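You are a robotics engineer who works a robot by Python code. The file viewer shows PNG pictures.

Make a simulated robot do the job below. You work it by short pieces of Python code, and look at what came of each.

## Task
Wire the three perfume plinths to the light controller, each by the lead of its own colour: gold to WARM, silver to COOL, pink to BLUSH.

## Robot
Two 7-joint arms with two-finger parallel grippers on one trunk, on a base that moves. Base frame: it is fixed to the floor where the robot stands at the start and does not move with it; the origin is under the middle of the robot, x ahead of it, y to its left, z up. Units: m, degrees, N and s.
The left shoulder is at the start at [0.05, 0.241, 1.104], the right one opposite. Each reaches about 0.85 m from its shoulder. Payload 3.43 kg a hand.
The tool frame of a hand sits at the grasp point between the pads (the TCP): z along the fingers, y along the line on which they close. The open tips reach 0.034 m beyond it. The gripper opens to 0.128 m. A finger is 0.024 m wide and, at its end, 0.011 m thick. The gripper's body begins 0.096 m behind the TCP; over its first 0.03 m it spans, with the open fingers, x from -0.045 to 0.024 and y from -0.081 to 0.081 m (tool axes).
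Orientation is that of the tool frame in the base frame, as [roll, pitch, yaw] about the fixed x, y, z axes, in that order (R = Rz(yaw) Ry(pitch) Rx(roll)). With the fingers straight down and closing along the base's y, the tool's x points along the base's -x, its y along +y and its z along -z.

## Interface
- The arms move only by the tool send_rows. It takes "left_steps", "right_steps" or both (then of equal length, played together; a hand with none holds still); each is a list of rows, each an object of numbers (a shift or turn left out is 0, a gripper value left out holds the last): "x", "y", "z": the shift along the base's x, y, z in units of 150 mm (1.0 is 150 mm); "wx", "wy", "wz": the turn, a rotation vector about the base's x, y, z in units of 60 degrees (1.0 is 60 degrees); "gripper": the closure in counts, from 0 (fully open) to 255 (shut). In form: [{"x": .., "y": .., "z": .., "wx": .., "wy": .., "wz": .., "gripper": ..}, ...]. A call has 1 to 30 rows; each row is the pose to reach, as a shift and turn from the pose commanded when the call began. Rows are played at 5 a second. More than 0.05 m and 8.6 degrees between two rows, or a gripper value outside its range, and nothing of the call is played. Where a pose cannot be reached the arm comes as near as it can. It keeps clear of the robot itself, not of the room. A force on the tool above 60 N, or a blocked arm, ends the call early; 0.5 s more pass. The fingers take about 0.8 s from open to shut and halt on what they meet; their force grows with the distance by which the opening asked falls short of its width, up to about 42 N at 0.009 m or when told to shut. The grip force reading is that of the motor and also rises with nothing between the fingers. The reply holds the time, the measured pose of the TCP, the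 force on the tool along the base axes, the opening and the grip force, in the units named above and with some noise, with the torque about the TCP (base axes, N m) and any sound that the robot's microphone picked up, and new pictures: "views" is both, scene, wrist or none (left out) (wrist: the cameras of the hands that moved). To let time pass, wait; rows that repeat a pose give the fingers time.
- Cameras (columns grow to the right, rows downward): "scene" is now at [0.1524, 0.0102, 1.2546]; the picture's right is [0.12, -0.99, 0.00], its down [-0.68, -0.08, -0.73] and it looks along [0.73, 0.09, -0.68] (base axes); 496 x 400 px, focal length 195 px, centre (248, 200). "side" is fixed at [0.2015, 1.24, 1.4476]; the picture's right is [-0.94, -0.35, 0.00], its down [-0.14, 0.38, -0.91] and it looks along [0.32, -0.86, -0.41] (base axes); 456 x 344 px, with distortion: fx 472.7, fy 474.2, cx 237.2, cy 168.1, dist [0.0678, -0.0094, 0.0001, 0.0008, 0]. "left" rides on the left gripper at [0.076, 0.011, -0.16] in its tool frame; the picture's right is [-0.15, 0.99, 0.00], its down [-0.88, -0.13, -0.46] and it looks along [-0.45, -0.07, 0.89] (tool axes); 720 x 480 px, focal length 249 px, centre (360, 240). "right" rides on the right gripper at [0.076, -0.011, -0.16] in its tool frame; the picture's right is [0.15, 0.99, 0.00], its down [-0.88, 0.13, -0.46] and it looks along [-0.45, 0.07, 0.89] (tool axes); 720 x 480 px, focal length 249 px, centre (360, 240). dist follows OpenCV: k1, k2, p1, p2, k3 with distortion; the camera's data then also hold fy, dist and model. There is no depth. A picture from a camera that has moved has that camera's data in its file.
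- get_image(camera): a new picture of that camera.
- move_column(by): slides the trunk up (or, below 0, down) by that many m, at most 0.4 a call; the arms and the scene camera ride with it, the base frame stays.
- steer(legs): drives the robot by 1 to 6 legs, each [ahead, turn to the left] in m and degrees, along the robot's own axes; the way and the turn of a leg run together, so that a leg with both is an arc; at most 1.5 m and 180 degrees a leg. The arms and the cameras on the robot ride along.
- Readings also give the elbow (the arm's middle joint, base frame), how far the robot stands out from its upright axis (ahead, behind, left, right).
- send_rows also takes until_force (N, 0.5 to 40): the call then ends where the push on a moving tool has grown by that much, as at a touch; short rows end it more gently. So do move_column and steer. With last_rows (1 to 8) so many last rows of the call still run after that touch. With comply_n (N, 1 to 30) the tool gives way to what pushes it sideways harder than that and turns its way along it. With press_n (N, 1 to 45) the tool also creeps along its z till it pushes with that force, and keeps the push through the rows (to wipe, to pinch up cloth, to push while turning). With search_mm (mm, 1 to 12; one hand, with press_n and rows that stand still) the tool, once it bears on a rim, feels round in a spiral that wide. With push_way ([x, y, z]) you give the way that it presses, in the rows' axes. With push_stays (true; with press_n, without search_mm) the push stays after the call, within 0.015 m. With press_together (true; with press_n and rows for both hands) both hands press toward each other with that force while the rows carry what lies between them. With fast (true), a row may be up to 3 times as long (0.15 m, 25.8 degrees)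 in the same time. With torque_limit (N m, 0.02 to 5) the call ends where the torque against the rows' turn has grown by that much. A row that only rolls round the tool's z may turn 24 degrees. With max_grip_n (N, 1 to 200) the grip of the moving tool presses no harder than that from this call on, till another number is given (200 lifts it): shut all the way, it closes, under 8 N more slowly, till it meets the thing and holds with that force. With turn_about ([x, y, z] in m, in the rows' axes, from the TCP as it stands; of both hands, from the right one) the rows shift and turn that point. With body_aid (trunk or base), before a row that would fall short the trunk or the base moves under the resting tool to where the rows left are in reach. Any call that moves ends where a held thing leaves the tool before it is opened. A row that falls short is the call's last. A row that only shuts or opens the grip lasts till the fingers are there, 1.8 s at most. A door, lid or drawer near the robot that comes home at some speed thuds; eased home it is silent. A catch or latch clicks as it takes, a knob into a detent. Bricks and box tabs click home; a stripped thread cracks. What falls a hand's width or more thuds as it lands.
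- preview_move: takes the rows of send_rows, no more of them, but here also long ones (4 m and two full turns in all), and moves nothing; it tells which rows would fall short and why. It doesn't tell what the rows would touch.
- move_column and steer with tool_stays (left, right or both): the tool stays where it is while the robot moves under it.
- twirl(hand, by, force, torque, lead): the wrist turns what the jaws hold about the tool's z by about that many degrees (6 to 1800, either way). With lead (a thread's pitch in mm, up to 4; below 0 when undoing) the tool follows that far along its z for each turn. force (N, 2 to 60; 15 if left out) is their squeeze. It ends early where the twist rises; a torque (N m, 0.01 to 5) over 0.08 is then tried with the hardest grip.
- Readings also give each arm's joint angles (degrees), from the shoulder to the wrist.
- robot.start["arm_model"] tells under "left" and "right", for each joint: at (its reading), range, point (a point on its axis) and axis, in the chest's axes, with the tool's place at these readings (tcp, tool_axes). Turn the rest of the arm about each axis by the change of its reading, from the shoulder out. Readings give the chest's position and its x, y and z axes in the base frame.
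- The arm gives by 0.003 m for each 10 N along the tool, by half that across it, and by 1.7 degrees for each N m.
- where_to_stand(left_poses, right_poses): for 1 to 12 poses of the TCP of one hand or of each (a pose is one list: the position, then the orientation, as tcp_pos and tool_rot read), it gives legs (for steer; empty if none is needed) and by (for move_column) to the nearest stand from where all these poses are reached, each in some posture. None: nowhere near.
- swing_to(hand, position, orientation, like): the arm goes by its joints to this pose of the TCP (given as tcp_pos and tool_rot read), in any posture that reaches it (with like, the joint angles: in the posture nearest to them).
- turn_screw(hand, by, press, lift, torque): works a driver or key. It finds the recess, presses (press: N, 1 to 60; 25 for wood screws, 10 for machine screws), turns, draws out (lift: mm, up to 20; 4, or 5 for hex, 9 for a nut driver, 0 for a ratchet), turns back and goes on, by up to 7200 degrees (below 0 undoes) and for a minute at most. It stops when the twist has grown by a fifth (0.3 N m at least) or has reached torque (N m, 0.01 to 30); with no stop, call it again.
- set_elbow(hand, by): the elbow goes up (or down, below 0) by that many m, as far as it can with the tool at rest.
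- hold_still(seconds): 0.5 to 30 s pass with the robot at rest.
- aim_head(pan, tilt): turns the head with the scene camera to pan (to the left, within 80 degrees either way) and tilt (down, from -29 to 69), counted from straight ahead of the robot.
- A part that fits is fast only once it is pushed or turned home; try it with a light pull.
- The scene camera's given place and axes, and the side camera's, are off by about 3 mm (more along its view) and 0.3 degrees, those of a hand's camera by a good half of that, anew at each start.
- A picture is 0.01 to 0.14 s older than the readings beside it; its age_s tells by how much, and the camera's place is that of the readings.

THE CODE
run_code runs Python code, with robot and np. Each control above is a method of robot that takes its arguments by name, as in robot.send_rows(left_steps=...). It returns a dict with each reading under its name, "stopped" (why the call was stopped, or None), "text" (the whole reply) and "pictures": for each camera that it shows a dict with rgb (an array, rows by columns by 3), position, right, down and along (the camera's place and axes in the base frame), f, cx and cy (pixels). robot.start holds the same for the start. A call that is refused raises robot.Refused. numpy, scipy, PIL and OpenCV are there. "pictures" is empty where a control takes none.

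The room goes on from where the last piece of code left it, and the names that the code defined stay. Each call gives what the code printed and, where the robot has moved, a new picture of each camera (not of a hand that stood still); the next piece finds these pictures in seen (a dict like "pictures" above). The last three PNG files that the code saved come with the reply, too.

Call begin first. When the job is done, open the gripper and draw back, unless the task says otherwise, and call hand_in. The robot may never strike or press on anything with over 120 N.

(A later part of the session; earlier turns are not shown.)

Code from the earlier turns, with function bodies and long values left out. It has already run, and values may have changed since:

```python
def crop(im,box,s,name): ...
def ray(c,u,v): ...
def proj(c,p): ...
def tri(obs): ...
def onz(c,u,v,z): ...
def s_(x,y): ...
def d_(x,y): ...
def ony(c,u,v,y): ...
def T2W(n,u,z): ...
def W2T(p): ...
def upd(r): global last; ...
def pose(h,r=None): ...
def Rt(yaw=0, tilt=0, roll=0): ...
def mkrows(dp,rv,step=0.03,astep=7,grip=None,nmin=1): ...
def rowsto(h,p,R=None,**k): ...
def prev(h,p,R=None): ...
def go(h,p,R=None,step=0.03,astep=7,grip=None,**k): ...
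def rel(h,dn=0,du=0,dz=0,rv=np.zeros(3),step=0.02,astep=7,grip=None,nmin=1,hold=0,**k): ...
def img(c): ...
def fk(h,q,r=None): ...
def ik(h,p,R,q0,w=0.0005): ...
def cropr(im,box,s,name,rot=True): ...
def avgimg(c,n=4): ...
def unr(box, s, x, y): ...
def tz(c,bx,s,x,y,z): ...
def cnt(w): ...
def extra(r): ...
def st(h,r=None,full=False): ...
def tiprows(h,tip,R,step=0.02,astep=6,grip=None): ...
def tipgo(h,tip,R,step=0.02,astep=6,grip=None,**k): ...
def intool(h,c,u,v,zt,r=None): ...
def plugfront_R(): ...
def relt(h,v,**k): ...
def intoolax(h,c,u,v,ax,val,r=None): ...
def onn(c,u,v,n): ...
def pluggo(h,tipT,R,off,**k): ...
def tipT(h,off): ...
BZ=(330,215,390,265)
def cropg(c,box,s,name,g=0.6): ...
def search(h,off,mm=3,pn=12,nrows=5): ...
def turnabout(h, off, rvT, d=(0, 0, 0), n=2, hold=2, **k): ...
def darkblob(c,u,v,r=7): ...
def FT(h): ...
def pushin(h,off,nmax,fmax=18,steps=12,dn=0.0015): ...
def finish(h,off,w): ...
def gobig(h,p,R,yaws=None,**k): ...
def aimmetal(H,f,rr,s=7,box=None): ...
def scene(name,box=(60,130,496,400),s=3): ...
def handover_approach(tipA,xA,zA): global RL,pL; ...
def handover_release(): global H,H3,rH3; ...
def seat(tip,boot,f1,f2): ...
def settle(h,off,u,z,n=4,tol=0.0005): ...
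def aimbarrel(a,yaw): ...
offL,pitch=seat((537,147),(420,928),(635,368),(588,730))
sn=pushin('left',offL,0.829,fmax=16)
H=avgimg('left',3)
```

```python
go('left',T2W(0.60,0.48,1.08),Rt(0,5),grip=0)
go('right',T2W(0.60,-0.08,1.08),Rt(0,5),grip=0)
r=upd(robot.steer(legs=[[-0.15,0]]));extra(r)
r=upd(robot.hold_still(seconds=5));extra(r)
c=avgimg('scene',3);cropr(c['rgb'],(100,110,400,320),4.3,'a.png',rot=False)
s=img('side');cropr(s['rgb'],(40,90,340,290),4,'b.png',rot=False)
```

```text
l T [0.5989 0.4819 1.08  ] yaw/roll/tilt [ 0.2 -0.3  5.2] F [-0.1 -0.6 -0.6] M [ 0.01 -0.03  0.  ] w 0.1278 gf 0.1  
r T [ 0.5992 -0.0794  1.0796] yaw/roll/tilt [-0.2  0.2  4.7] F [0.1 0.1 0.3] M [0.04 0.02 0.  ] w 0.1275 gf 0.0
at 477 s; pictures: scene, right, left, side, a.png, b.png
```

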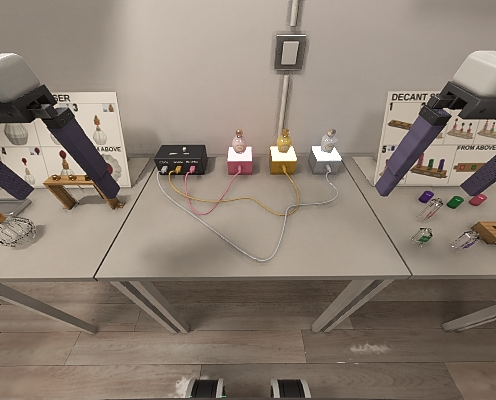

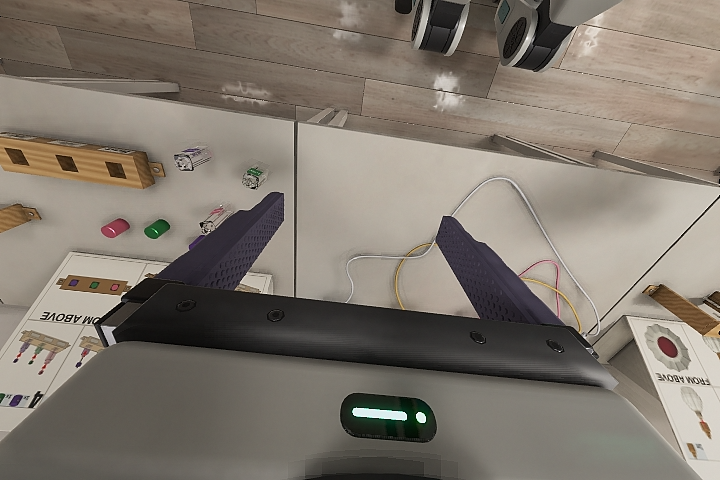

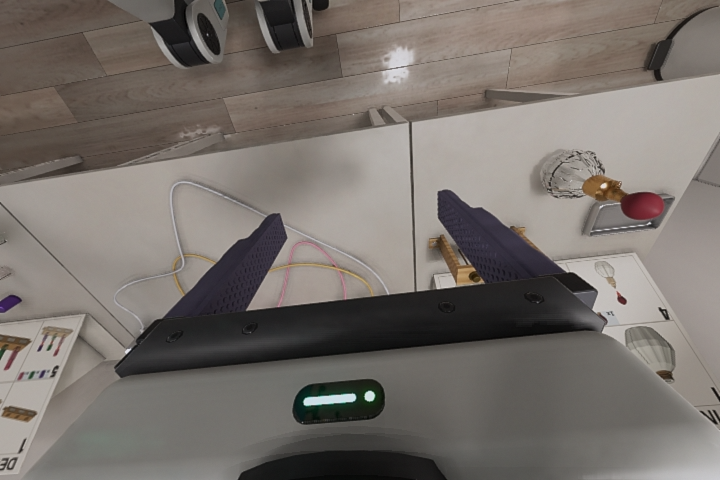

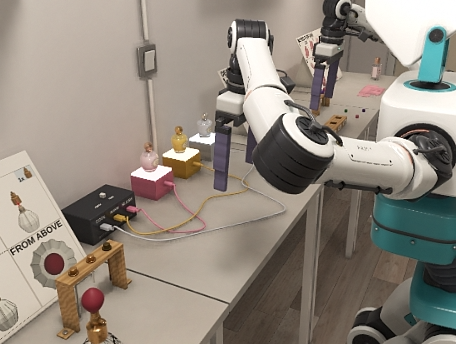

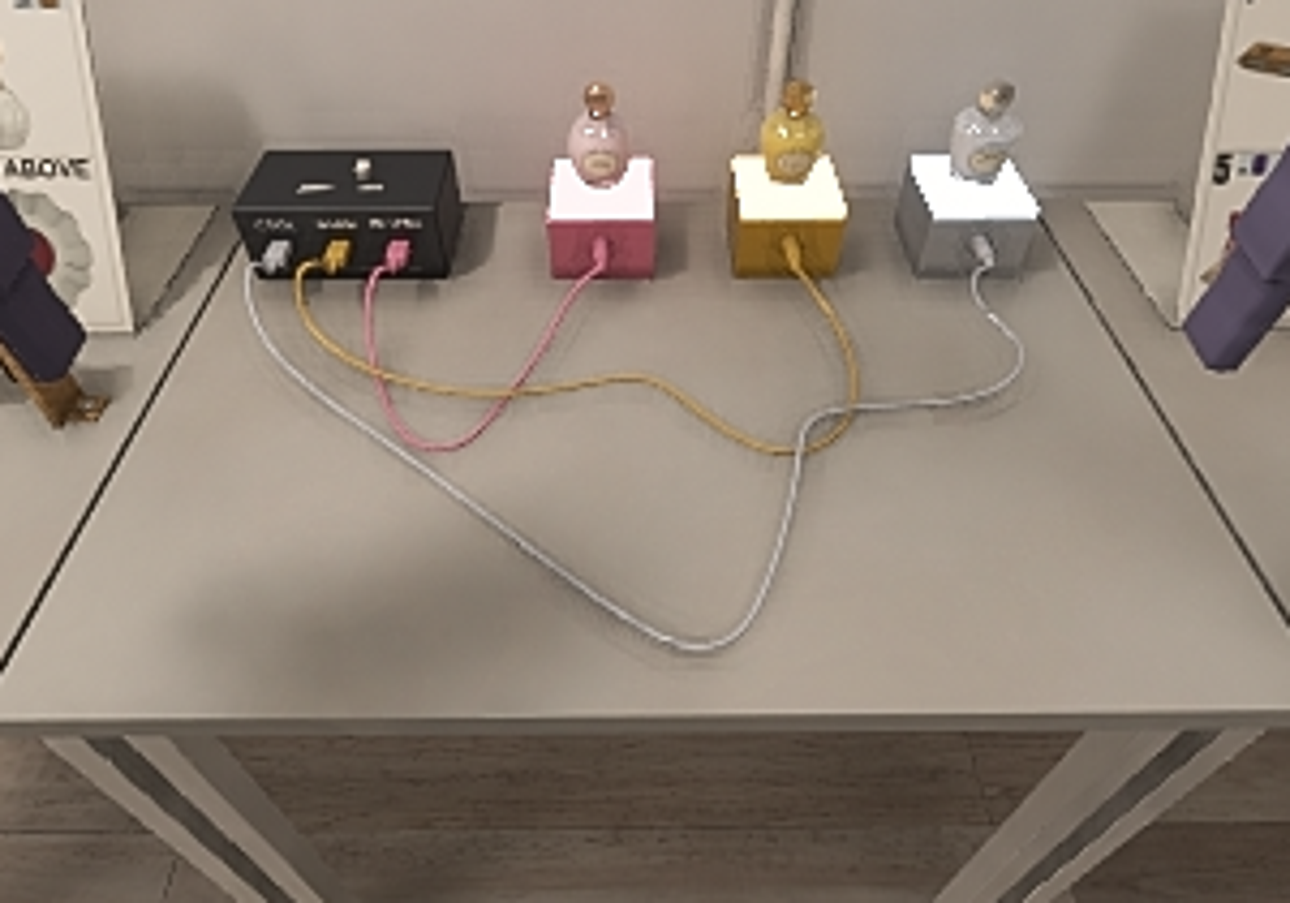

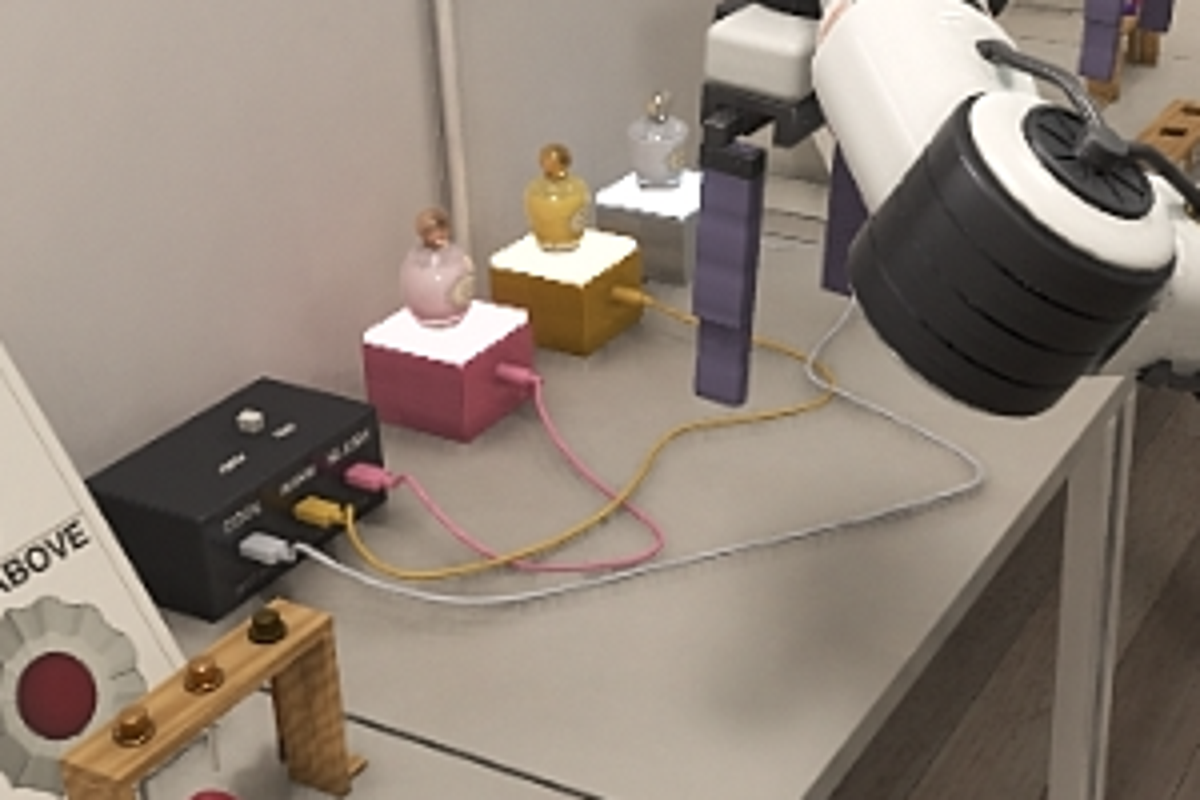

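Request:
hand_in()

```text
Handed in.
```

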